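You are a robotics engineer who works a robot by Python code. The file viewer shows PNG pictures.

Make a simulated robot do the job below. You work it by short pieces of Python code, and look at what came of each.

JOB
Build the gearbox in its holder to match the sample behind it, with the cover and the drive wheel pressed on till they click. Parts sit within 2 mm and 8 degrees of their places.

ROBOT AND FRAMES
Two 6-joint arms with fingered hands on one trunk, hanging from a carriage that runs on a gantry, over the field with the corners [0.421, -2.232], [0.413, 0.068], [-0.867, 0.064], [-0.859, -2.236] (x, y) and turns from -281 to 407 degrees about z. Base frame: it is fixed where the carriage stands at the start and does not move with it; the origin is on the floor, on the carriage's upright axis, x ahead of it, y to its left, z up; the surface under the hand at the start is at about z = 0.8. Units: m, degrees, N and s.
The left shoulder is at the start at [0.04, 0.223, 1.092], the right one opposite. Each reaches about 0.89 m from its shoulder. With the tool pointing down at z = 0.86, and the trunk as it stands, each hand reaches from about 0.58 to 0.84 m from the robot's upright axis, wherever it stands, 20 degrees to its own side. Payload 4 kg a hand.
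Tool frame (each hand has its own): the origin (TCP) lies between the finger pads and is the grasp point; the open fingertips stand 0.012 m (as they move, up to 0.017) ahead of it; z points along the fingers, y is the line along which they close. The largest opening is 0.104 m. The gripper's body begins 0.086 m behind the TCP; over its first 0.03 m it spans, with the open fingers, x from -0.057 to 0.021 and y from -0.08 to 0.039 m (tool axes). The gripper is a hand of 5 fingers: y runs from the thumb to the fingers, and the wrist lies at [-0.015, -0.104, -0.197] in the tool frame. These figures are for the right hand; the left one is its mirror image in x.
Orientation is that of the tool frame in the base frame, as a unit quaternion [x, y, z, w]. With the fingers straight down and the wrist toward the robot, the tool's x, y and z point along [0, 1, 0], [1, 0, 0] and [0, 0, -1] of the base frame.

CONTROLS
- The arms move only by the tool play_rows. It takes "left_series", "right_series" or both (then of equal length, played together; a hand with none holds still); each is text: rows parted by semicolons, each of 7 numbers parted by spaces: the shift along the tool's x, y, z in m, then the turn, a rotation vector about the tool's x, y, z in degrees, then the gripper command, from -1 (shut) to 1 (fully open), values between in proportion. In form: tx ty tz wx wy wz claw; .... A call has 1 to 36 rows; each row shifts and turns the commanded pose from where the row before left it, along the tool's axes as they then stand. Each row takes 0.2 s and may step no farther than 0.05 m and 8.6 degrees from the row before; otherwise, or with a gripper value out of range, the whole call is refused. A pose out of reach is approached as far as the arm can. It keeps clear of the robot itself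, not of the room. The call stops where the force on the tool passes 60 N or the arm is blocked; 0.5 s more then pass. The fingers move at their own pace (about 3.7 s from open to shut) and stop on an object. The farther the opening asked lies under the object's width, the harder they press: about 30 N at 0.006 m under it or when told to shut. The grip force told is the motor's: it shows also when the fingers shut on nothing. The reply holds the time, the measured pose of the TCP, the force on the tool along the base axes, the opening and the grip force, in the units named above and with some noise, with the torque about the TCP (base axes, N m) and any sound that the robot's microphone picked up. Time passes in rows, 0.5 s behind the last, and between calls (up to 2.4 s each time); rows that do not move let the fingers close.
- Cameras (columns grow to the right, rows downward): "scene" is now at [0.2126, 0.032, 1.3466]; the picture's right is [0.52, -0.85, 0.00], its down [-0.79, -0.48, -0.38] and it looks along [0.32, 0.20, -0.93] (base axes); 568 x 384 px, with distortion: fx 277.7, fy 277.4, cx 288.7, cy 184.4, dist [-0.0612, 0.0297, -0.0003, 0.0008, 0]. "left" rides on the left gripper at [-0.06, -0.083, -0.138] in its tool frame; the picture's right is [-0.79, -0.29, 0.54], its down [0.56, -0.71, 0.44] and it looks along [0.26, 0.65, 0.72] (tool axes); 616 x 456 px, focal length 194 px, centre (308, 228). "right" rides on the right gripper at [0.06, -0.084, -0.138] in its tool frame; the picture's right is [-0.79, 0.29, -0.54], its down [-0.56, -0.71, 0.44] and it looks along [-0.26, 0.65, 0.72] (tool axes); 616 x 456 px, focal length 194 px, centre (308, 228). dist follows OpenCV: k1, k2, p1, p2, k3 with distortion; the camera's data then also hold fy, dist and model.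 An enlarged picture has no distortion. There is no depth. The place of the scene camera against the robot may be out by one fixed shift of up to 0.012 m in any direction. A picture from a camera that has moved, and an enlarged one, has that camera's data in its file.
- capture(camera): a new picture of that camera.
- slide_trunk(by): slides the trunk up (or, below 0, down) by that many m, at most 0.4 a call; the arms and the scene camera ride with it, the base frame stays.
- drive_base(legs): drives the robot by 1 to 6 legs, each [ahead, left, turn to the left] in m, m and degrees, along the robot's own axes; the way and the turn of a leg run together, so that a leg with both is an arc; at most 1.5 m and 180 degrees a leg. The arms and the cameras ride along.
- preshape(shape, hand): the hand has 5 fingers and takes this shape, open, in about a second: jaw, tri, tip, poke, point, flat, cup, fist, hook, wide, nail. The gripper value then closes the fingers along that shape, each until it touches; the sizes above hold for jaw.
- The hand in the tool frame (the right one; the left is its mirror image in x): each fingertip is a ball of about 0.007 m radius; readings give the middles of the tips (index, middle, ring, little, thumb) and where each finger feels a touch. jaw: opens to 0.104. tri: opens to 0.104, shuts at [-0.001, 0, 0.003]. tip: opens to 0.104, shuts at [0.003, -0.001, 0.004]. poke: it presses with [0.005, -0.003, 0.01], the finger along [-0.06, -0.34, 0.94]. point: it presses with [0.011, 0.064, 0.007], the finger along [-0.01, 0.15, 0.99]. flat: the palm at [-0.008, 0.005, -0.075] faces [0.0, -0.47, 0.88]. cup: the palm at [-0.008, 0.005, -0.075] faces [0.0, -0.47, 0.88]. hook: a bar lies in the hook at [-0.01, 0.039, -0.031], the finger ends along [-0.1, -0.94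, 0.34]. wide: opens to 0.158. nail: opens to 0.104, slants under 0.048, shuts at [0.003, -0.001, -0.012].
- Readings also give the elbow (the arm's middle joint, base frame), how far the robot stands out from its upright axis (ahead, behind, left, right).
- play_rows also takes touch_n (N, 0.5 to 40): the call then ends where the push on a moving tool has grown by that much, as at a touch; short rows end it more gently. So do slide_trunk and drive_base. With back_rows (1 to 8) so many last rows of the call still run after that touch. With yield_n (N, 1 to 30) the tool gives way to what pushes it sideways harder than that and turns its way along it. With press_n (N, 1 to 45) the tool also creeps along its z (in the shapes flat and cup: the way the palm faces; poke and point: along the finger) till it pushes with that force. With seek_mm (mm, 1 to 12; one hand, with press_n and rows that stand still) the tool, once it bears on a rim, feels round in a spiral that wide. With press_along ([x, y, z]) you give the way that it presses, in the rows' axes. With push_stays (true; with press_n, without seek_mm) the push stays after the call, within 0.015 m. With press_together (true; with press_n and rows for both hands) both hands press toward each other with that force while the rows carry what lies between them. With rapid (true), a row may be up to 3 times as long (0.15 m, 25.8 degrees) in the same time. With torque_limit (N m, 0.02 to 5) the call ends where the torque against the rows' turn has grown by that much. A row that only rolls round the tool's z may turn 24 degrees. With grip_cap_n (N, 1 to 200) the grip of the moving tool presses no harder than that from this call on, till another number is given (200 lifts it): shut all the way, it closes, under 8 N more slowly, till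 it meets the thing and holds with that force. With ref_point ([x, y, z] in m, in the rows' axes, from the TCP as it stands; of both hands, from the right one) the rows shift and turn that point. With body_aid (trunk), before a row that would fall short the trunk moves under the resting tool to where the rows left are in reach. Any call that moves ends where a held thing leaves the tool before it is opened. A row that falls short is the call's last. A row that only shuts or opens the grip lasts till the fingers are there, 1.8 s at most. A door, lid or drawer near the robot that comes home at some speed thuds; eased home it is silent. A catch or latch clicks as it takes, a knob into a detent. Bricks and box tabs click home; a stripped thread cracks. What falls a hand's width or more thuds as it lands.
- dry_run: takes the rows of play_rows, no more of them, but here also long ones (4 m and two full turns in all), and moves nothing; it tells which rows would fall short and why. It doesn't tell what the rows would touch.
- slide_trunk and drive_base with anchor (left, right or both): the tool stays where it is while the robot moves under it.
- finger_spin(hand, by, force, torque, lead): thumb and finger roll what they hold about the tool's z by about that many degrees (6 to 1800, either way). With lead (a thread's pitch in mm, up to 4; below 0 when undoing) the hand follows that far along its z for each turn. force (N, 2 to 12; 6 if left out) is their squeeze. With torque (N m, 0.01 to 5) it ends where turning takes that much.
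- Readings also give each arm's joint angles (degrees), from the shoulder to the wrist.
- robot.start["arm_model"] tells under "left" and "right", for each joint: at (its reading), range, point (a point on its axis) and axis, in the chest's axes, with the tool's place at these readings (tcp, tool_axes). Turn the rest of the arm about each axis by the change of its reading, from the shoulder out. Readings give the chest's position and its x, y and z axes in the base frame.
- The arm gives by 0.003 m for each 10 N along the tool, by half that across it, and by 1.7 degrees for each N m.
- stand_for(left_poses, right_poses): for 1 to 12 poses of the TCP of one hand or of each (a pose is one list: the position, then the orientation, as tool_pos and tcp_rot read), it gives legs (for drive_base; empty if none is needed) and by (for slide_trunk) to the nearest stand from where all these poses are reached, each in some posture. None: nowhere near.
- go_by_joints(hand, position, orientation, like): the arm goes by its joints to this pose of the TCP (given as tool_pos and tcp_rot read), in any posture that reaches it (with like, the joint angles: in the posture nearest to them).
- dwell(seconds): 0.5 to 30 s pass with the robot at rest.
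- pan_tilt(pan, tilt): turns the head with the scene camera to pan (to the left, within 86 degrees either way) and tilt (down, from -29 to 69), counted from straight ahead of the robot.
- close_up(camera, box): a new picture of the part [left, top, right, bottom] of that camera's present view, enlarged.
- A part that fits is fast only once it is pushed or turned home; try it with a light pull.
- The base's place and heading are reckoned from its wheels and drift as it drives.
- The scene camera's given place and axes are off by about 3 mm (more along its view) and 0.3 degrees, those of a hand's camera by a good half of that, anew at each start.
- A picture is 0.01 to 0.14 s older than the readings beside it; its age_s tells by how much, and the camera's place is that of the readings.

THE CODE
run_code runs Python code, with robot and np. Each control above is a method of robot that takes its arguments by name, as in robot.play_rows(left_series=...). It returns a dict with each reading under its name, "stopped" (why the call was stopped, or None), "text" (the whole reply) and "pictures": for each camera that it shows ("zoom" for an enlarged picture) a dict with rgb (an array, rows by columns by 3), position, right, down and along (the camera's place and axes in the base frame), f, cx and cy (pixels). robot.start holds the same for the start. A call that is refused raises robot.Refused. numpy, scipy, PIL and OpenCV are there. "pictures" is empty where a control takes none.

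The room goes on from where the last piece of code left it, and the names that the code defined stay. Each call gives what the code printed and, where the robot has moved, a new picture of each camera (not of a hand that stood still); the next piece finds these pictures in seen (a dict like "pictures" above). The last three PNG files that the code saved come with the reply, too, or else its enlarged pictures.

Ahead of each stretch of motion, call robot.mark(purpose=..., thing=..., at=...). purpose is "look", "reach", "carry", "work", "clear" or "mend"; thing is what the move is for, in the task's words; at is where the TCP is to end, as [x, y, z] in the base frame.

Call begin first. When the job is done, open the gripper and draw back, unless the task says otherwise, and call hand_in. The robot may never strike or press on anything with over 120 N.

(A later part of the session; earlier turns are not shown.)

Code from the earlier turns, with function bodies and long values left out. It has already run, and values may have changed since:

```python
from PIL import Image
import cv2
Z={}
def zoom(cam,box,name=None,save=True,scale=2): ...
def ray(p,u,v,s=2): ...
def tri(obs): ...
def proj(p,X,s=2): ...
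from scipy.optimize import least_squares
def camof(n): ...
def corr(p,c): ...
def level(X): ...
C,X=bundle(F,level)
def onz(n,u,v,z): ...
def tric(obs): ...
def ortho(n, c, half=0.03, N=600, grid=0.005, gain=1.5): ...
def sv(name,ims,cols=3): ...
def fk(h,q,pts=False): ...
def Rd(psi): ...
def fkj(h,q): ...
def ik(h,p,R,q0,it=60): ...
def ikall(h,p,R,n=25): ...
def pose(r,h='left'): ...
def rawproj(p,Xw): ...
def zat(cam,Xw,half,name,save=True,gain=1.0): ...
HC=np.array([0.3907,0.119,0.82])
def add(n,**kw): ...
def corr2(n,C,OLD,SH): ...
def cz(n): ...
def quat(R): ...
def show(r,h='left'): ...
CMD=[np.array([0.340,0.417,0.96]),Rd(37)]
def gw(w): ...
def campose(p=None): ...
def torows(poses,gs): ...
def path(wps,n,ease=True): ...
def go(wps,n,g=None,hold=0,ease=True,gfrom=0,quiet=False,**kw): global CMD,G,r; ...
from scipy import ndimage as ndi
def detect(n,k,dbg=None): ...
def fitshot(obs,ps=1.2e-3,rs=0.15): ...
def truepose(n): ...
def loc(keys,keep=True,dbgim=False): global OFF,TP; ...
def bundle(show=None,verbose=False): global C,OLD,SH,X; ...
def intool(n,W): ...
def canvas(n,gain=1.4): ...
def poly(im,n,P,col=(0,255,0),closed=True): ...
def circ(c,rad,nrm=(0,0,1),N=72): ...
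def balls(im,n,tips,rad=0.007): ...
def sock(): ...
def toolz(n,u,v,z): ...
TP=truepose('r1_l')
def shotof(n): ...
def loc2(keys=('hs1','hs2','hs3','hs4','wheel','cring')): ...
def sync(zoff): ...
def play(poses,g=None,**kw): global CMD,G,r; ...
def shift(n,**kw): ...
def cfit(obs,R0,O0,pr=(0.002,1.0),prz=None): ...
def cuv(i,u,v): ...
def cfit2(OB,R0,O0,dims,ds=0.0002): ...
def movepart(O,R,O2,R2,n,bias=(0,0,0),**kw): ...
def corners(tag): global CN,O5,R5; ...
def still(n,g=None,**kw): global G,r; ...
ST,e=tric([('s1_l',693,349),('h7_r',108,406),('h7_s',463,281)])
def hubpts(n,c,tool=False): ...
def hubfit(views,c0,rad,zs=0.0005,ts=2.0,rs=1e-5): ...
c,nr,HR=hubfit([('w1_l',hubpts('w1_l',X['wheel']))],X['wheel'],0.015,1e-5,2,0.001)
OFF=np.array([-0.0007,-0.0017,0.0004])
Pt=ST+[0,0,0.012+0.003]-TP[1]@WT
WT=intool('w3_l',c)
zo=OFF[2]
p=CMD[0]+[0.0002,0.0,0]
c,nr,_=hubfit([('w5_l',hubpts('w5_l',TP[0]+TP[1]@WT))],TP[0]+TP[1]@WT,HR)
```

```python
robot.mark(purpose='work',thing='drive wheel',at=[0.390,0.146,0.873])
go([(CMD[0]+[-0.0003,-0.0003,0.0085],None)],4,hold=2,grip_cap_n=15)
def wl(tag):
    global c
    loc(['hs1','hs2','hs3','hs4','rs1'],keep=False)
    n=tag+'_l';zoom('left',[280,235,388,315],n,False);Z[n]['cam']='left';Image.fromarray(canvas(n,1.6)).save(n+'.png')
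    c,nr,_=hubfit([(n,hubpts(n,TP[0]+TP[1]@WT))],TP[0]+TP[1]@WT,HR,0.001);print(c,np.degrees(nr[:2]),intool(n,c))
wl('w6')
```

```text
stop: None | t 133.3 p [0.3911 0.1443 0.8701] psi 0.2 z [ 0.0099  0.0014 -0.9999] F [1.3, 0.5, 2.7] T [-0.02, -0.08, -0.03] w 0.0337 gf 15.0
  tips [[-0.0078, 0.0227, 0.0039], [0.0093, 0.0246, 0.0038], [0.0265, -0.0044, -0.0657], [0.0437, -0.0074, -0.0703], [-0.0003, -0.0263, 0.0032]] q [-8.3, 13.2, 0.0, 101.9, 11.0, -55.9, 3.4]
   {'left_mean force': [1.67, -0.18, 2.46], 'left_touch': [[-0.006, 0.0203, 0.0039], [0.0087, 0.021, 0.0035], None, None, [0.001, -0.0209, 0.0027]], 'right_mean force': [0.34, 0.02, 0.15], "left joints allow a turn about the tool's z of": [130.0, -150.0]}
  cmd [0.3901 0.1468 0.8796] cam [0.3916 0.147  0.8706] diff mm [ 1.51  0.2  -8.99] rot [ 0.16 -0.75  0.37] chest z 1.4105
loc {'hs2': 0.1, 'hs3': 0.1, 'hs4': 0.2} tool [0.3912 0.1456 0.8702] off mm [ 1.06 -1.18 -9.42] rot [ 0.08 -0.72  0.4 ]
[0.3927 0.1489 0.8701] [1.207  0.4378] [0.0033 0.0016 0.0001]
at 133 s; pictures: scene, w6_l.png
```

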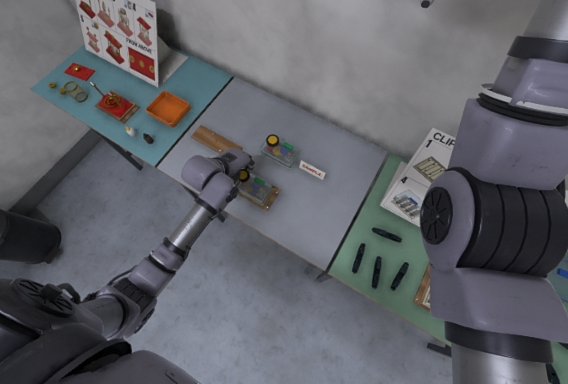

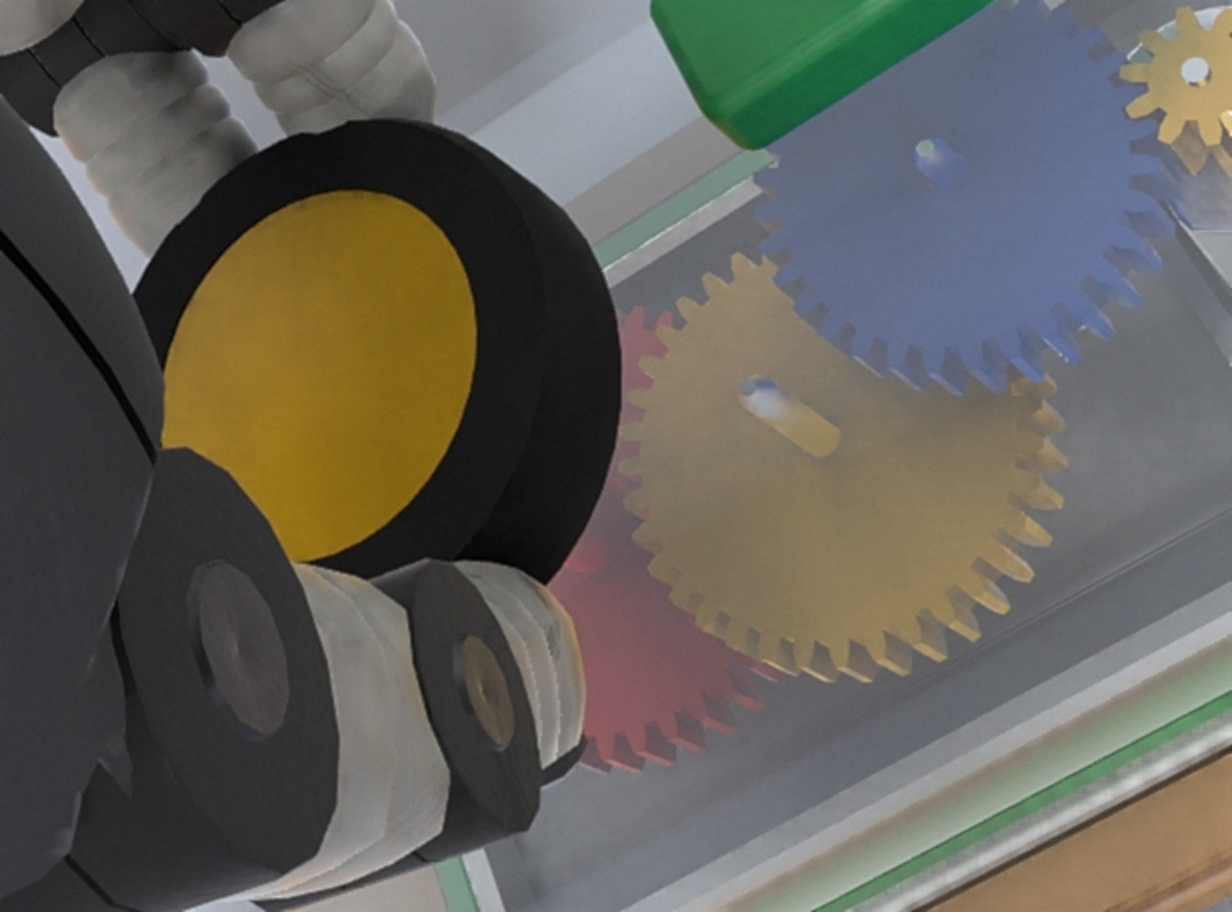

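```python
CMD[0][2]=0.8684
go([(CMD[0]+[0,0,0.0035],None)],3,hold=3,touch_n=7)
wl('w7')
```

```text
stop: None | t 134.8 p [0.3896 0.1465 0.8716] psi 0.2 z [ 0.0071  0.0014 -1.    ] F [1.9, 0.6, -0.1] T [0.01, -0.13, -0.04] w 0.0334 gf 15.2
  tips [[-0.0078, 0.0227, 0.0039], [0.0093, 0.0246, 0.0038], [0.0265, -0.0044, -0.0657], [0.0437, -0.0074, -0.0703], [-0.0003, -0.0263, 0.0032]] q [-8.3, 13.3, 0.0, 102.2, 11.0, -56.2, 3.5]
   {'left_mean force': [2.12, 0.02, -0.61], 'left_touch': [[-0.006, 0.02, 0.0038], [0.0092, 0.0205, 0.0038], None, None, [0.0002, -0.0213, 0.0028]], 'right_mean force': [-0.1, -0.1, -0.38], "left joints allow a turn about the tool's z of": [120.0, -150.0]}
  cmd [0.3901 0.1468 0.8719] cam [0.3908 0.1461 0.8721] diff mm [ 0.69 -0.7   0.17] rot [ 0.2  -0.82  0.44] chest z 1.4106
loc {'hs2': 0.0, 'hs3': 0.2, 'hs4': 0.2} tool [0.3907 0.1453 0.8715] off mm [ 0.61 -1.54 -0.4 ] rot [ 0.16 -0.79  0.45]
[0.3923 0.1485 0.871 ] [1.0722 0.2573] [0.0033 0.0016 0.0005]
at 135 s; pictures: scene, w7_l.png
```

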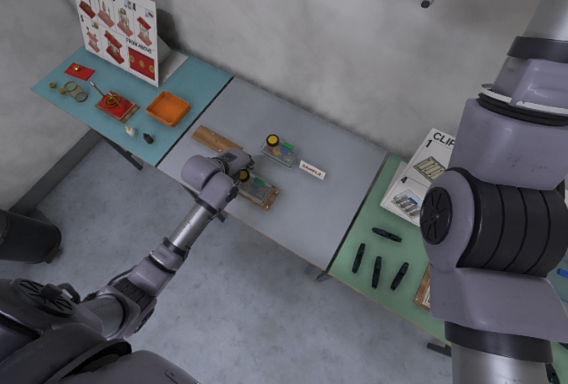

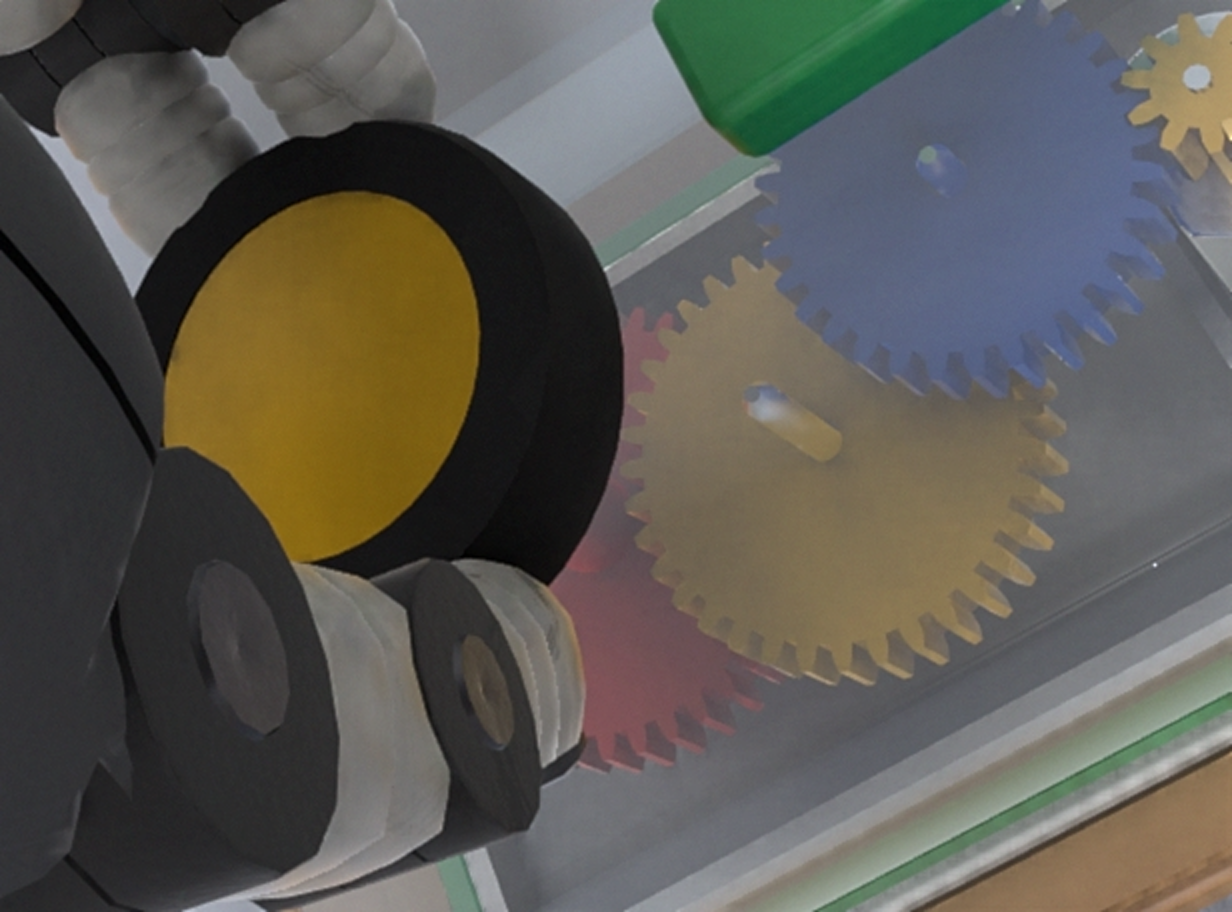

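```python
go([(CMD[0]+[0.0006,0,0.0023],None)],2,hold=3,touch_n=7)
wl('w8')
def sh(a,b,box):
    x0,y0,x1,y1=box;A=cv2.cvtColor(canvas(a),cv2.COLOR_RGB2LAB).astype(np.float32);B=cv2.cvtColor(canvas(b),cv2.COLOR_RGB2LAB).astype(np.float32)
    m=cv2.matchTemplate(B[y0-20:y1+20,x0-20:x1+20],A[y0:y1,x0:x1],cv2.TM_CCOEFF_NORMED);_,v,_,l=cv2.minMaxLoc(m);return l[0]-20,l[1]-20,round(v,2)
for nm,box,Wp in (('red',(590,700,750,790),onz('w6_l',670,745,0.822)),('yellow',(850,560,1060,690),onz('w6_l',960,620,0.831))):
    print(nm,'seen shift',sh('w6_l','w8_l',box),'if it stayed',proj(cz('w8_l'),Wp)-proj(cz('w6_l'),Wp))
```

```text
stop: None | t 136.0 p [0.3909 0.1455 0.874 ] psi 0.1 z [ 0.0042  0.0014 -1.    ] F [0.7, -0.2, -0.4] T [0.0, -0.08, -0.04] w 0.0336 gf 15.2
  tips [[-0.0078, 0.0227, 0.0039], [0.0093, 0.0246, 0.0038], [0.0265, -0.0044, -0.0657], [0.0437, -0.0074, -0.0703], [-0.0003, -0.0263, 0.0032]] q [-8.1, 13.3, 0.0, 102.5, 11.0, -56.8, 3.5]
   {'left_mean force': [1.21, -0.24, -1.45], 'left_touch': [[-0.0062, 0.02, 0.0043], [0.0092, 0.0212, 0.0044], None, None, [0.001, -0.0216, 0.0029]], 'right_mean force': [-0.01, 0.26, -0.09], "left joints allow a turn about the tool's z of": [120.0, -150.0]}
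  cmd [0.3907 0.1468 0.8742] cam [0.3921 0.146  0.8747] diff mm [ 1.38 -0.79  0.45] rot [ 0.1  -0.67  0.41] chest z 1.4106
loc {'hs2': 0.1, 'hs3': 0.2, 'hs4': 0.2} tool [0.3915 0.1451 0.8739] off mm [ 0.79 -1.66 -0.31] rot [ 0.06 -0.62  0.43]
[0.393  0.1484 0.8734] [1.77   0.1908] [0.0032 0.0015 0.0005]
red seen shift (1, 5, 0.96) if it stayed [14.4114 12.2913]
yellow seen shift (11, 10, 0.97) if it stayed [11.8496 15.7221]
at 136 s; pictures: scene, w8_l.png
```

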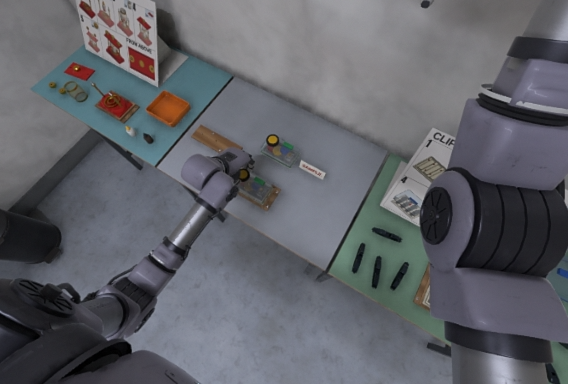

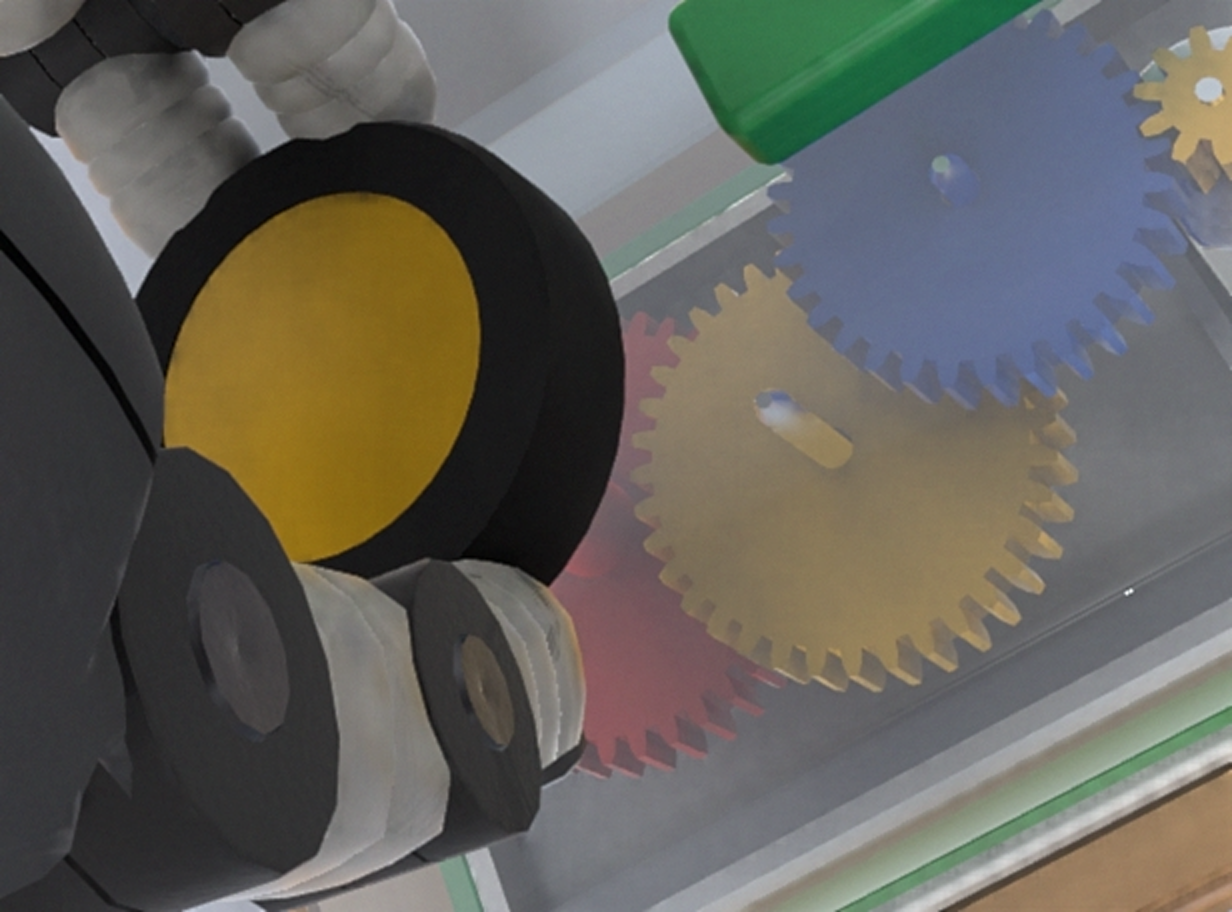

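```python
robot.mark(purpose='work',thing='drive wheel',at=[0.391,0.1455,0.8705])
go([(CMD[0]+[-0.0005,0,-0.0047],None)],3,hold=0)
robot.mark(purpose='clear',thing='drive wheel',at=[0.35,0.27,0.99])
go([],2,g=1,quiet=True,grip_cap_n=200)
p=CMD[0]
go([(p+[0,0,0.04],None),([0.35,0.27,0.99],None)],12,hold=1)
loc(['hs1','hs2','hs3','hs4','rs1','rs2'],keep=False)
zat('left',HC+[0,0,0.02],0.075,'f_l',gain=1.5);zat('scene',[0.47,0.115,0.84],0.11,'f_s',gain=1.3);zat('right',HC+[0,0,0.015],0.08,'f_r')
```

```text
stop: None | t 136.8 p [0.3905 0.1456 0.8698] psi 0.2 z [ 0.0071  0.0014 -1.    ] F [1.6, 0.2, 2.1] T [0.02, -0.06, 0.0] w 0.0339 gf 15.4
  tips [[-0.0078, 0.0236, 0.0045], [0.0093, 0.0246, 0.0038], [0.0265, -0.0044, -0.0657], [0.0437, -0.0074, -0.0703], [-0.0003, -0.0263, 0.0032]] q [-8.2, 13.2, 0.0, 101.9, 11.0, -56.1, 3.4]
   {'left_touch': [[-0.0064, 0.0186, 0.0046], [0.0097, 0.0195, 0.0042], None, None, [0.0005, -0.0201, 0.0027]], "left joints allow a turn about the tool's z of": [130.0, -150.0]}
  cmd [0.3902 0.1468 0.8695] cam [0.3914 0.1451 0.8709] diff mm [ 1.24 -1.73  1.38] rot [ 0.14 -0.73  0.39] chest z 1.4106
stop: None | t 142.4 p [0.3482 0.2692 0.9905] psi 0.2 z [ 0.0042  0.0014 -1.    ] F [0.1, 1.0, -0.1] T [-0.02, 0.02, 0.02] w 0.1012 gf 0.2
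  tips [[-0.0116, 0.0572, 0.0038], [0.0097, 0.0585, 0.0038], [0.0262, -0.0068, -0.0568], [0.0431, -0.0092, -0.0619], [-0.0001, -0.0592, 0.0026]] q [-31.5, 65.2, 0.0, 117.1, 30.4, -40.6, 39.6]
   {"left joints allow a turn about the tool's z of": [20.0, -100.0]}
  cmd [0.35 0.27 0.99] cam [0.3487 0.2703 0.9894] diff mm [-1.26  0.26 -0.63] rot [ 0.14 -0.53  0.39] chest z 1.4106
loc {'hs1': 0.2, 'hs2': 0.2, 'hs4': 0.2, 'rs1': 0.0, 'rs2': 0.3} tool [0.3483 0.2687 0.9898] off mm [-1.71 -1.27 -0.21] rot [ 0.06 -0.54  0.42]
at 142 s; pictures: scene, left, f_l.png, f_s.png, f_r.png
```

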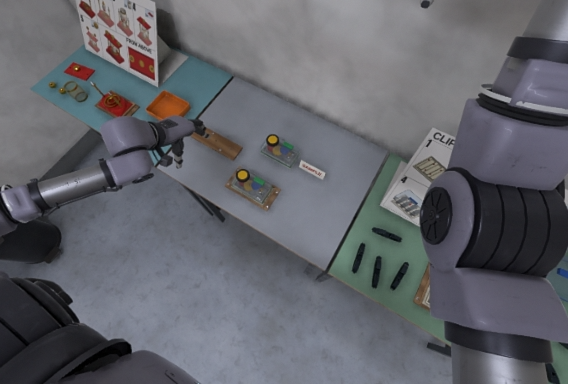

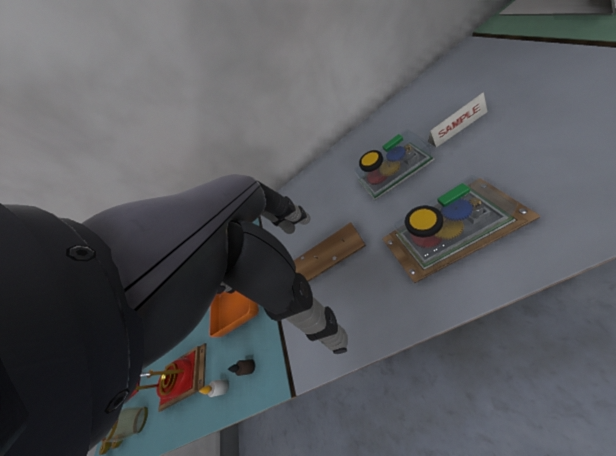

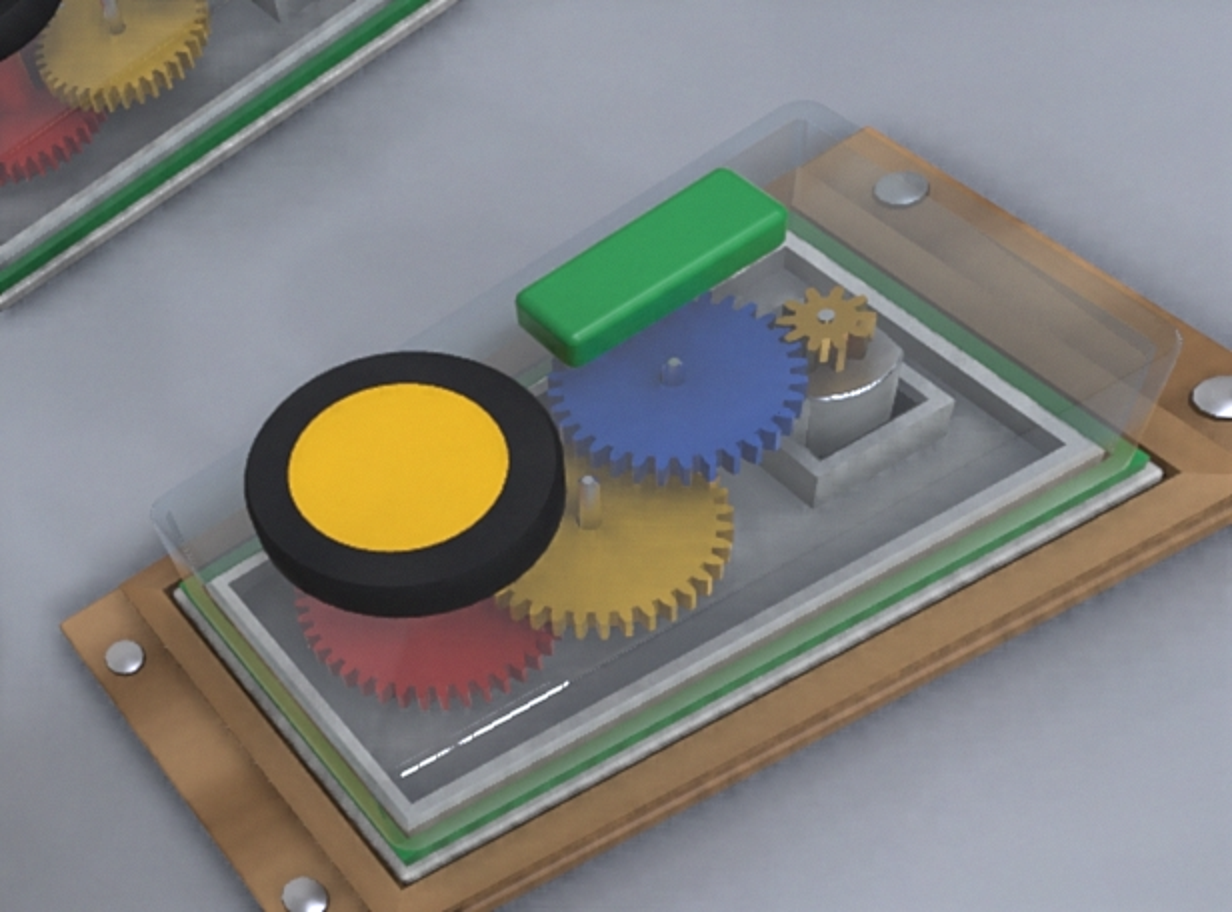

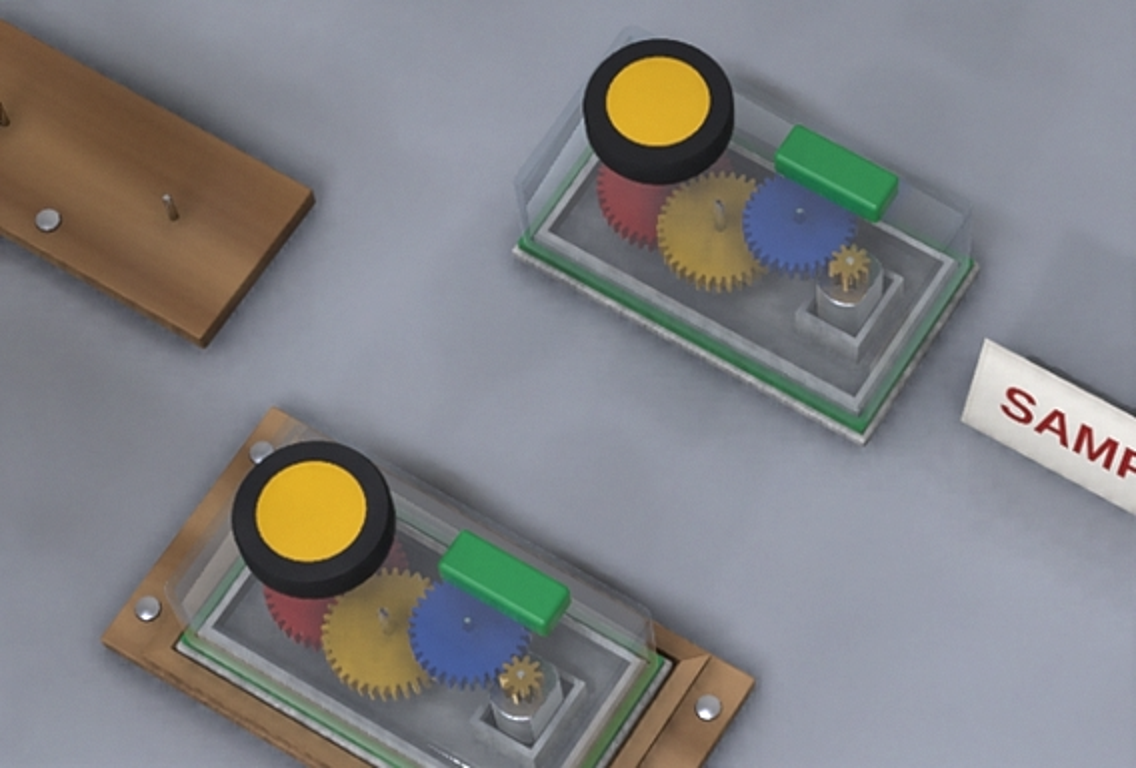

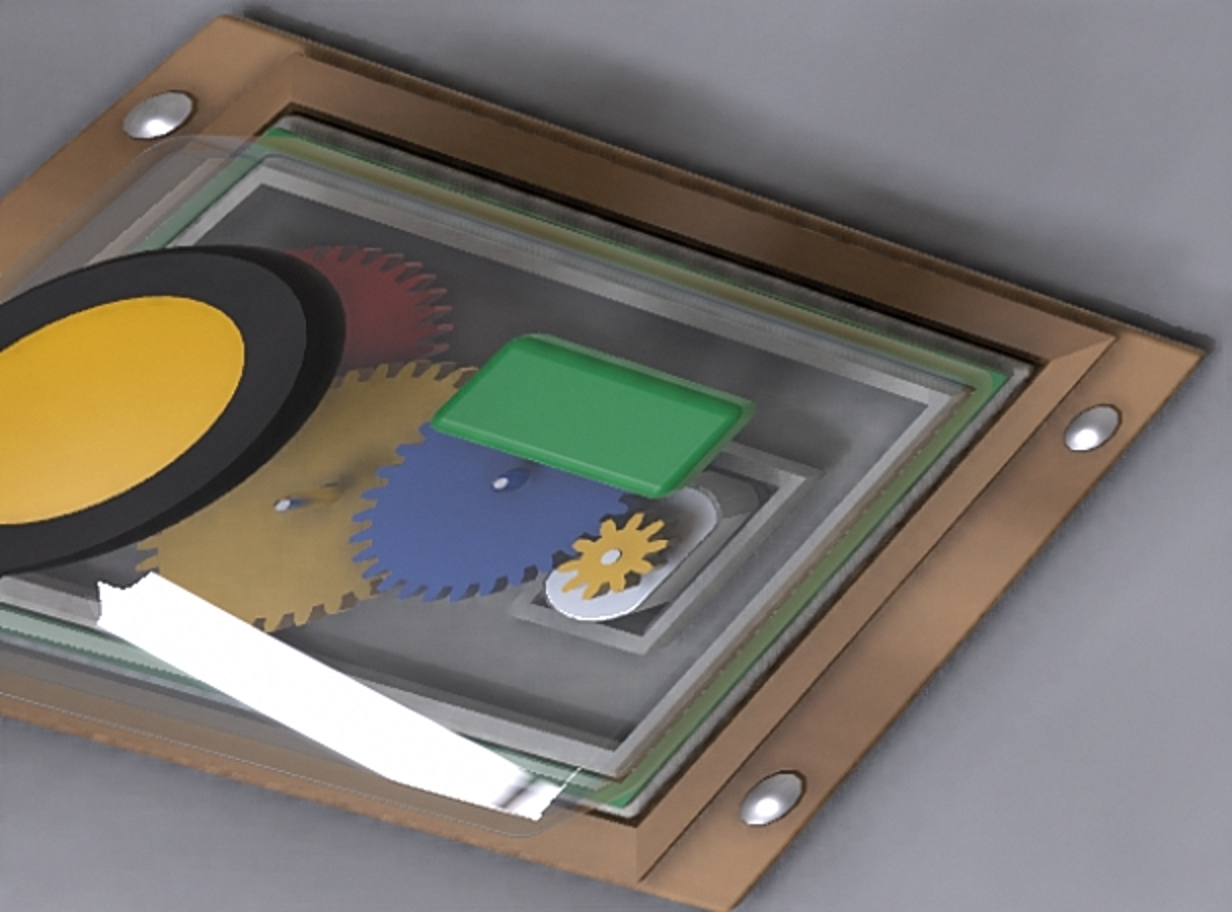

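```python
print(fitshot([('f_r',X[k],np.array(uv)) for k,uv in (('hs1',(159,114.5)),('hs3',(1093,427.5)),('hs4',(772,798.5)))],0.0005,0.08))
print(fitshot([('f_s',X[k],np.array(uv)) for k,uv in (('hs2',(148,608)),('hs3',(709,707)),('rs1',(48,219)))],0.0005,0.08))
P={k:tric(o)[0] for k,o in dict(pin2=[('f_l',588,481),('f_r',283,505)],pin3=[('f_l',674,361),('f_r',501,483)],mot=[('f_l',826,315),('f_r',611,556)],wi3=[('f_l',1063,443),('f_r',614,751)],wi1=[('f_l',227,584),('f_r',260,183)],wi4=[('f_l',785,247),('f_r',927,404)]).items()}
for k in P: print(k,P[k],((P[k]-X[k if k!='mot' else 'motin'])*1000).round(1))
c0=np.array([0.392,0.148,0.871]);cw,nw,_=hubfit([(n,hubpts(n,c0)) for n in ('f_l','f_s')],c0,HR,0.002);print('wheel',cw,np.degrees(nw[:2]))
zat('left',X['S_wheel']-[0,0.02,0.025],0.07,'fs_l',False)
cs,ns,_=hubfit([(n,hubpts(n,X['S_wheel'])) for n in ('fs_l','sample_r','sam1_l','sample_l')],X['S_wheel'],HR,0.002);print('sample wheel',cs,np.degrees(ns[:2]))
print('wheel - pin3 mm',(cw-P['pin3'])*1000,'sample',(cs-X['S_pin3'])*1000)
print('motor - pin3 mm',(P['mot']-P['pin3'])*1000,'sample',(X['S_mot']-X['S_pin3'])*1000)
for n,p2,p3 in (('f_l',P['pin2'],P['pin3']),('fs_l',X['S_pin2'],X['S_pin3'])):
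    im=canvas(n,1.5);p1=p2+X['pin1']-X['pin2']
    poly(im,n,circ(p1-[0,0,0.0232],0.021));poly(im,n,circ(p2-[0,0,0.0143],0.019));poly(im,n,circ(p3-[0,0,0.005],0.017));Image.fromarray(im).save(n+'o.png')
```

```text
[0.1 0.7 0.6]
[0.6 0.7 1.3]
pin2 [0.3836 0.1234 0.8471] [-0.4  0.3 -0.4]
pin3 [0.3935 0.1015 0.8475] [-0.2  0.2 -0. ]
mot [0.3887 0.081  0.8443] [-0.1  0.   0.6]
wi3 [0.3627 0.0638 0.8177] [-0.1  0.4  0.2]
wi1 [0.4149 0.1728 0.8176] [-0.4  0.3  0.2]
wi4 [0.4154 0.0641 0.8174] [-0.3  0.4 -0. ]
wheel [0.3912 0.1483 0.8717] [1.1097 0.522 ]
sample wheel [0.5522 0.1386 0.8652] [ 0.3471 -0.1283]
wheel - pin3 mm [-2.374  46.7955 24.2132] sample [-1.7868 46.5837 24.1372]
motor - pin3 mm [ -4.7972 -20.4721  -3.245 ] sample [ -4.831  -20.4631  -2.8326]
at 142 s; pictures: f_lo.png, fs_lo.png
```

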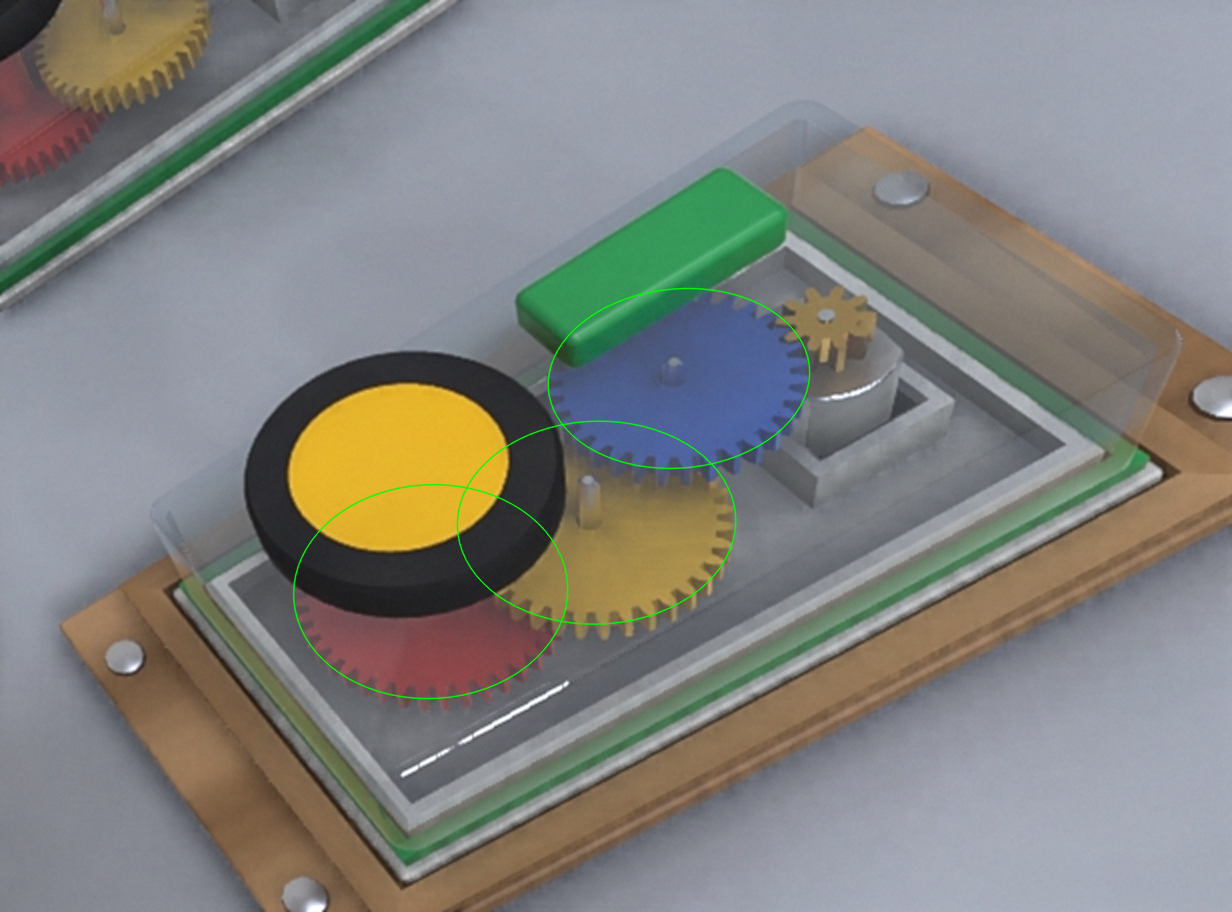

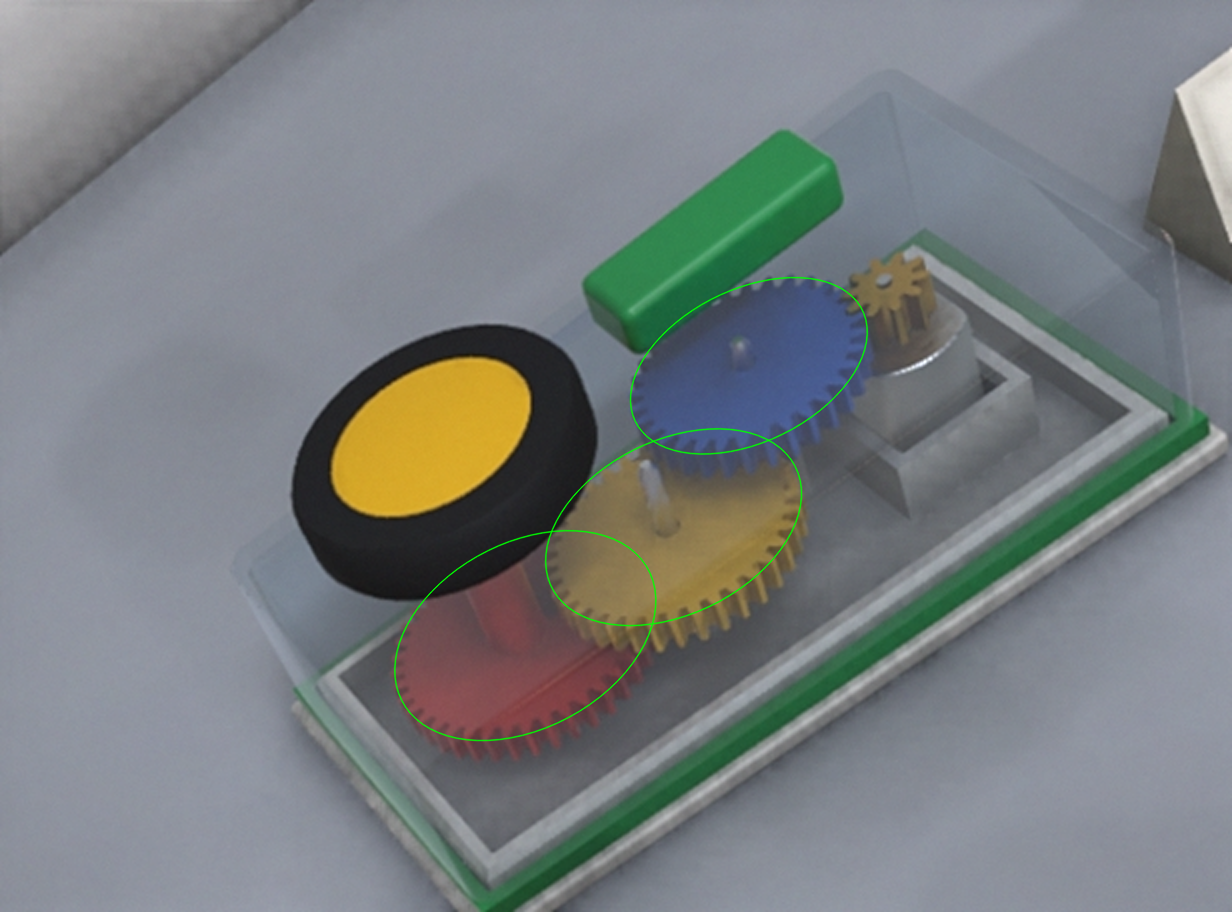

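Request:
hand_in()

```text
Handed in.
```

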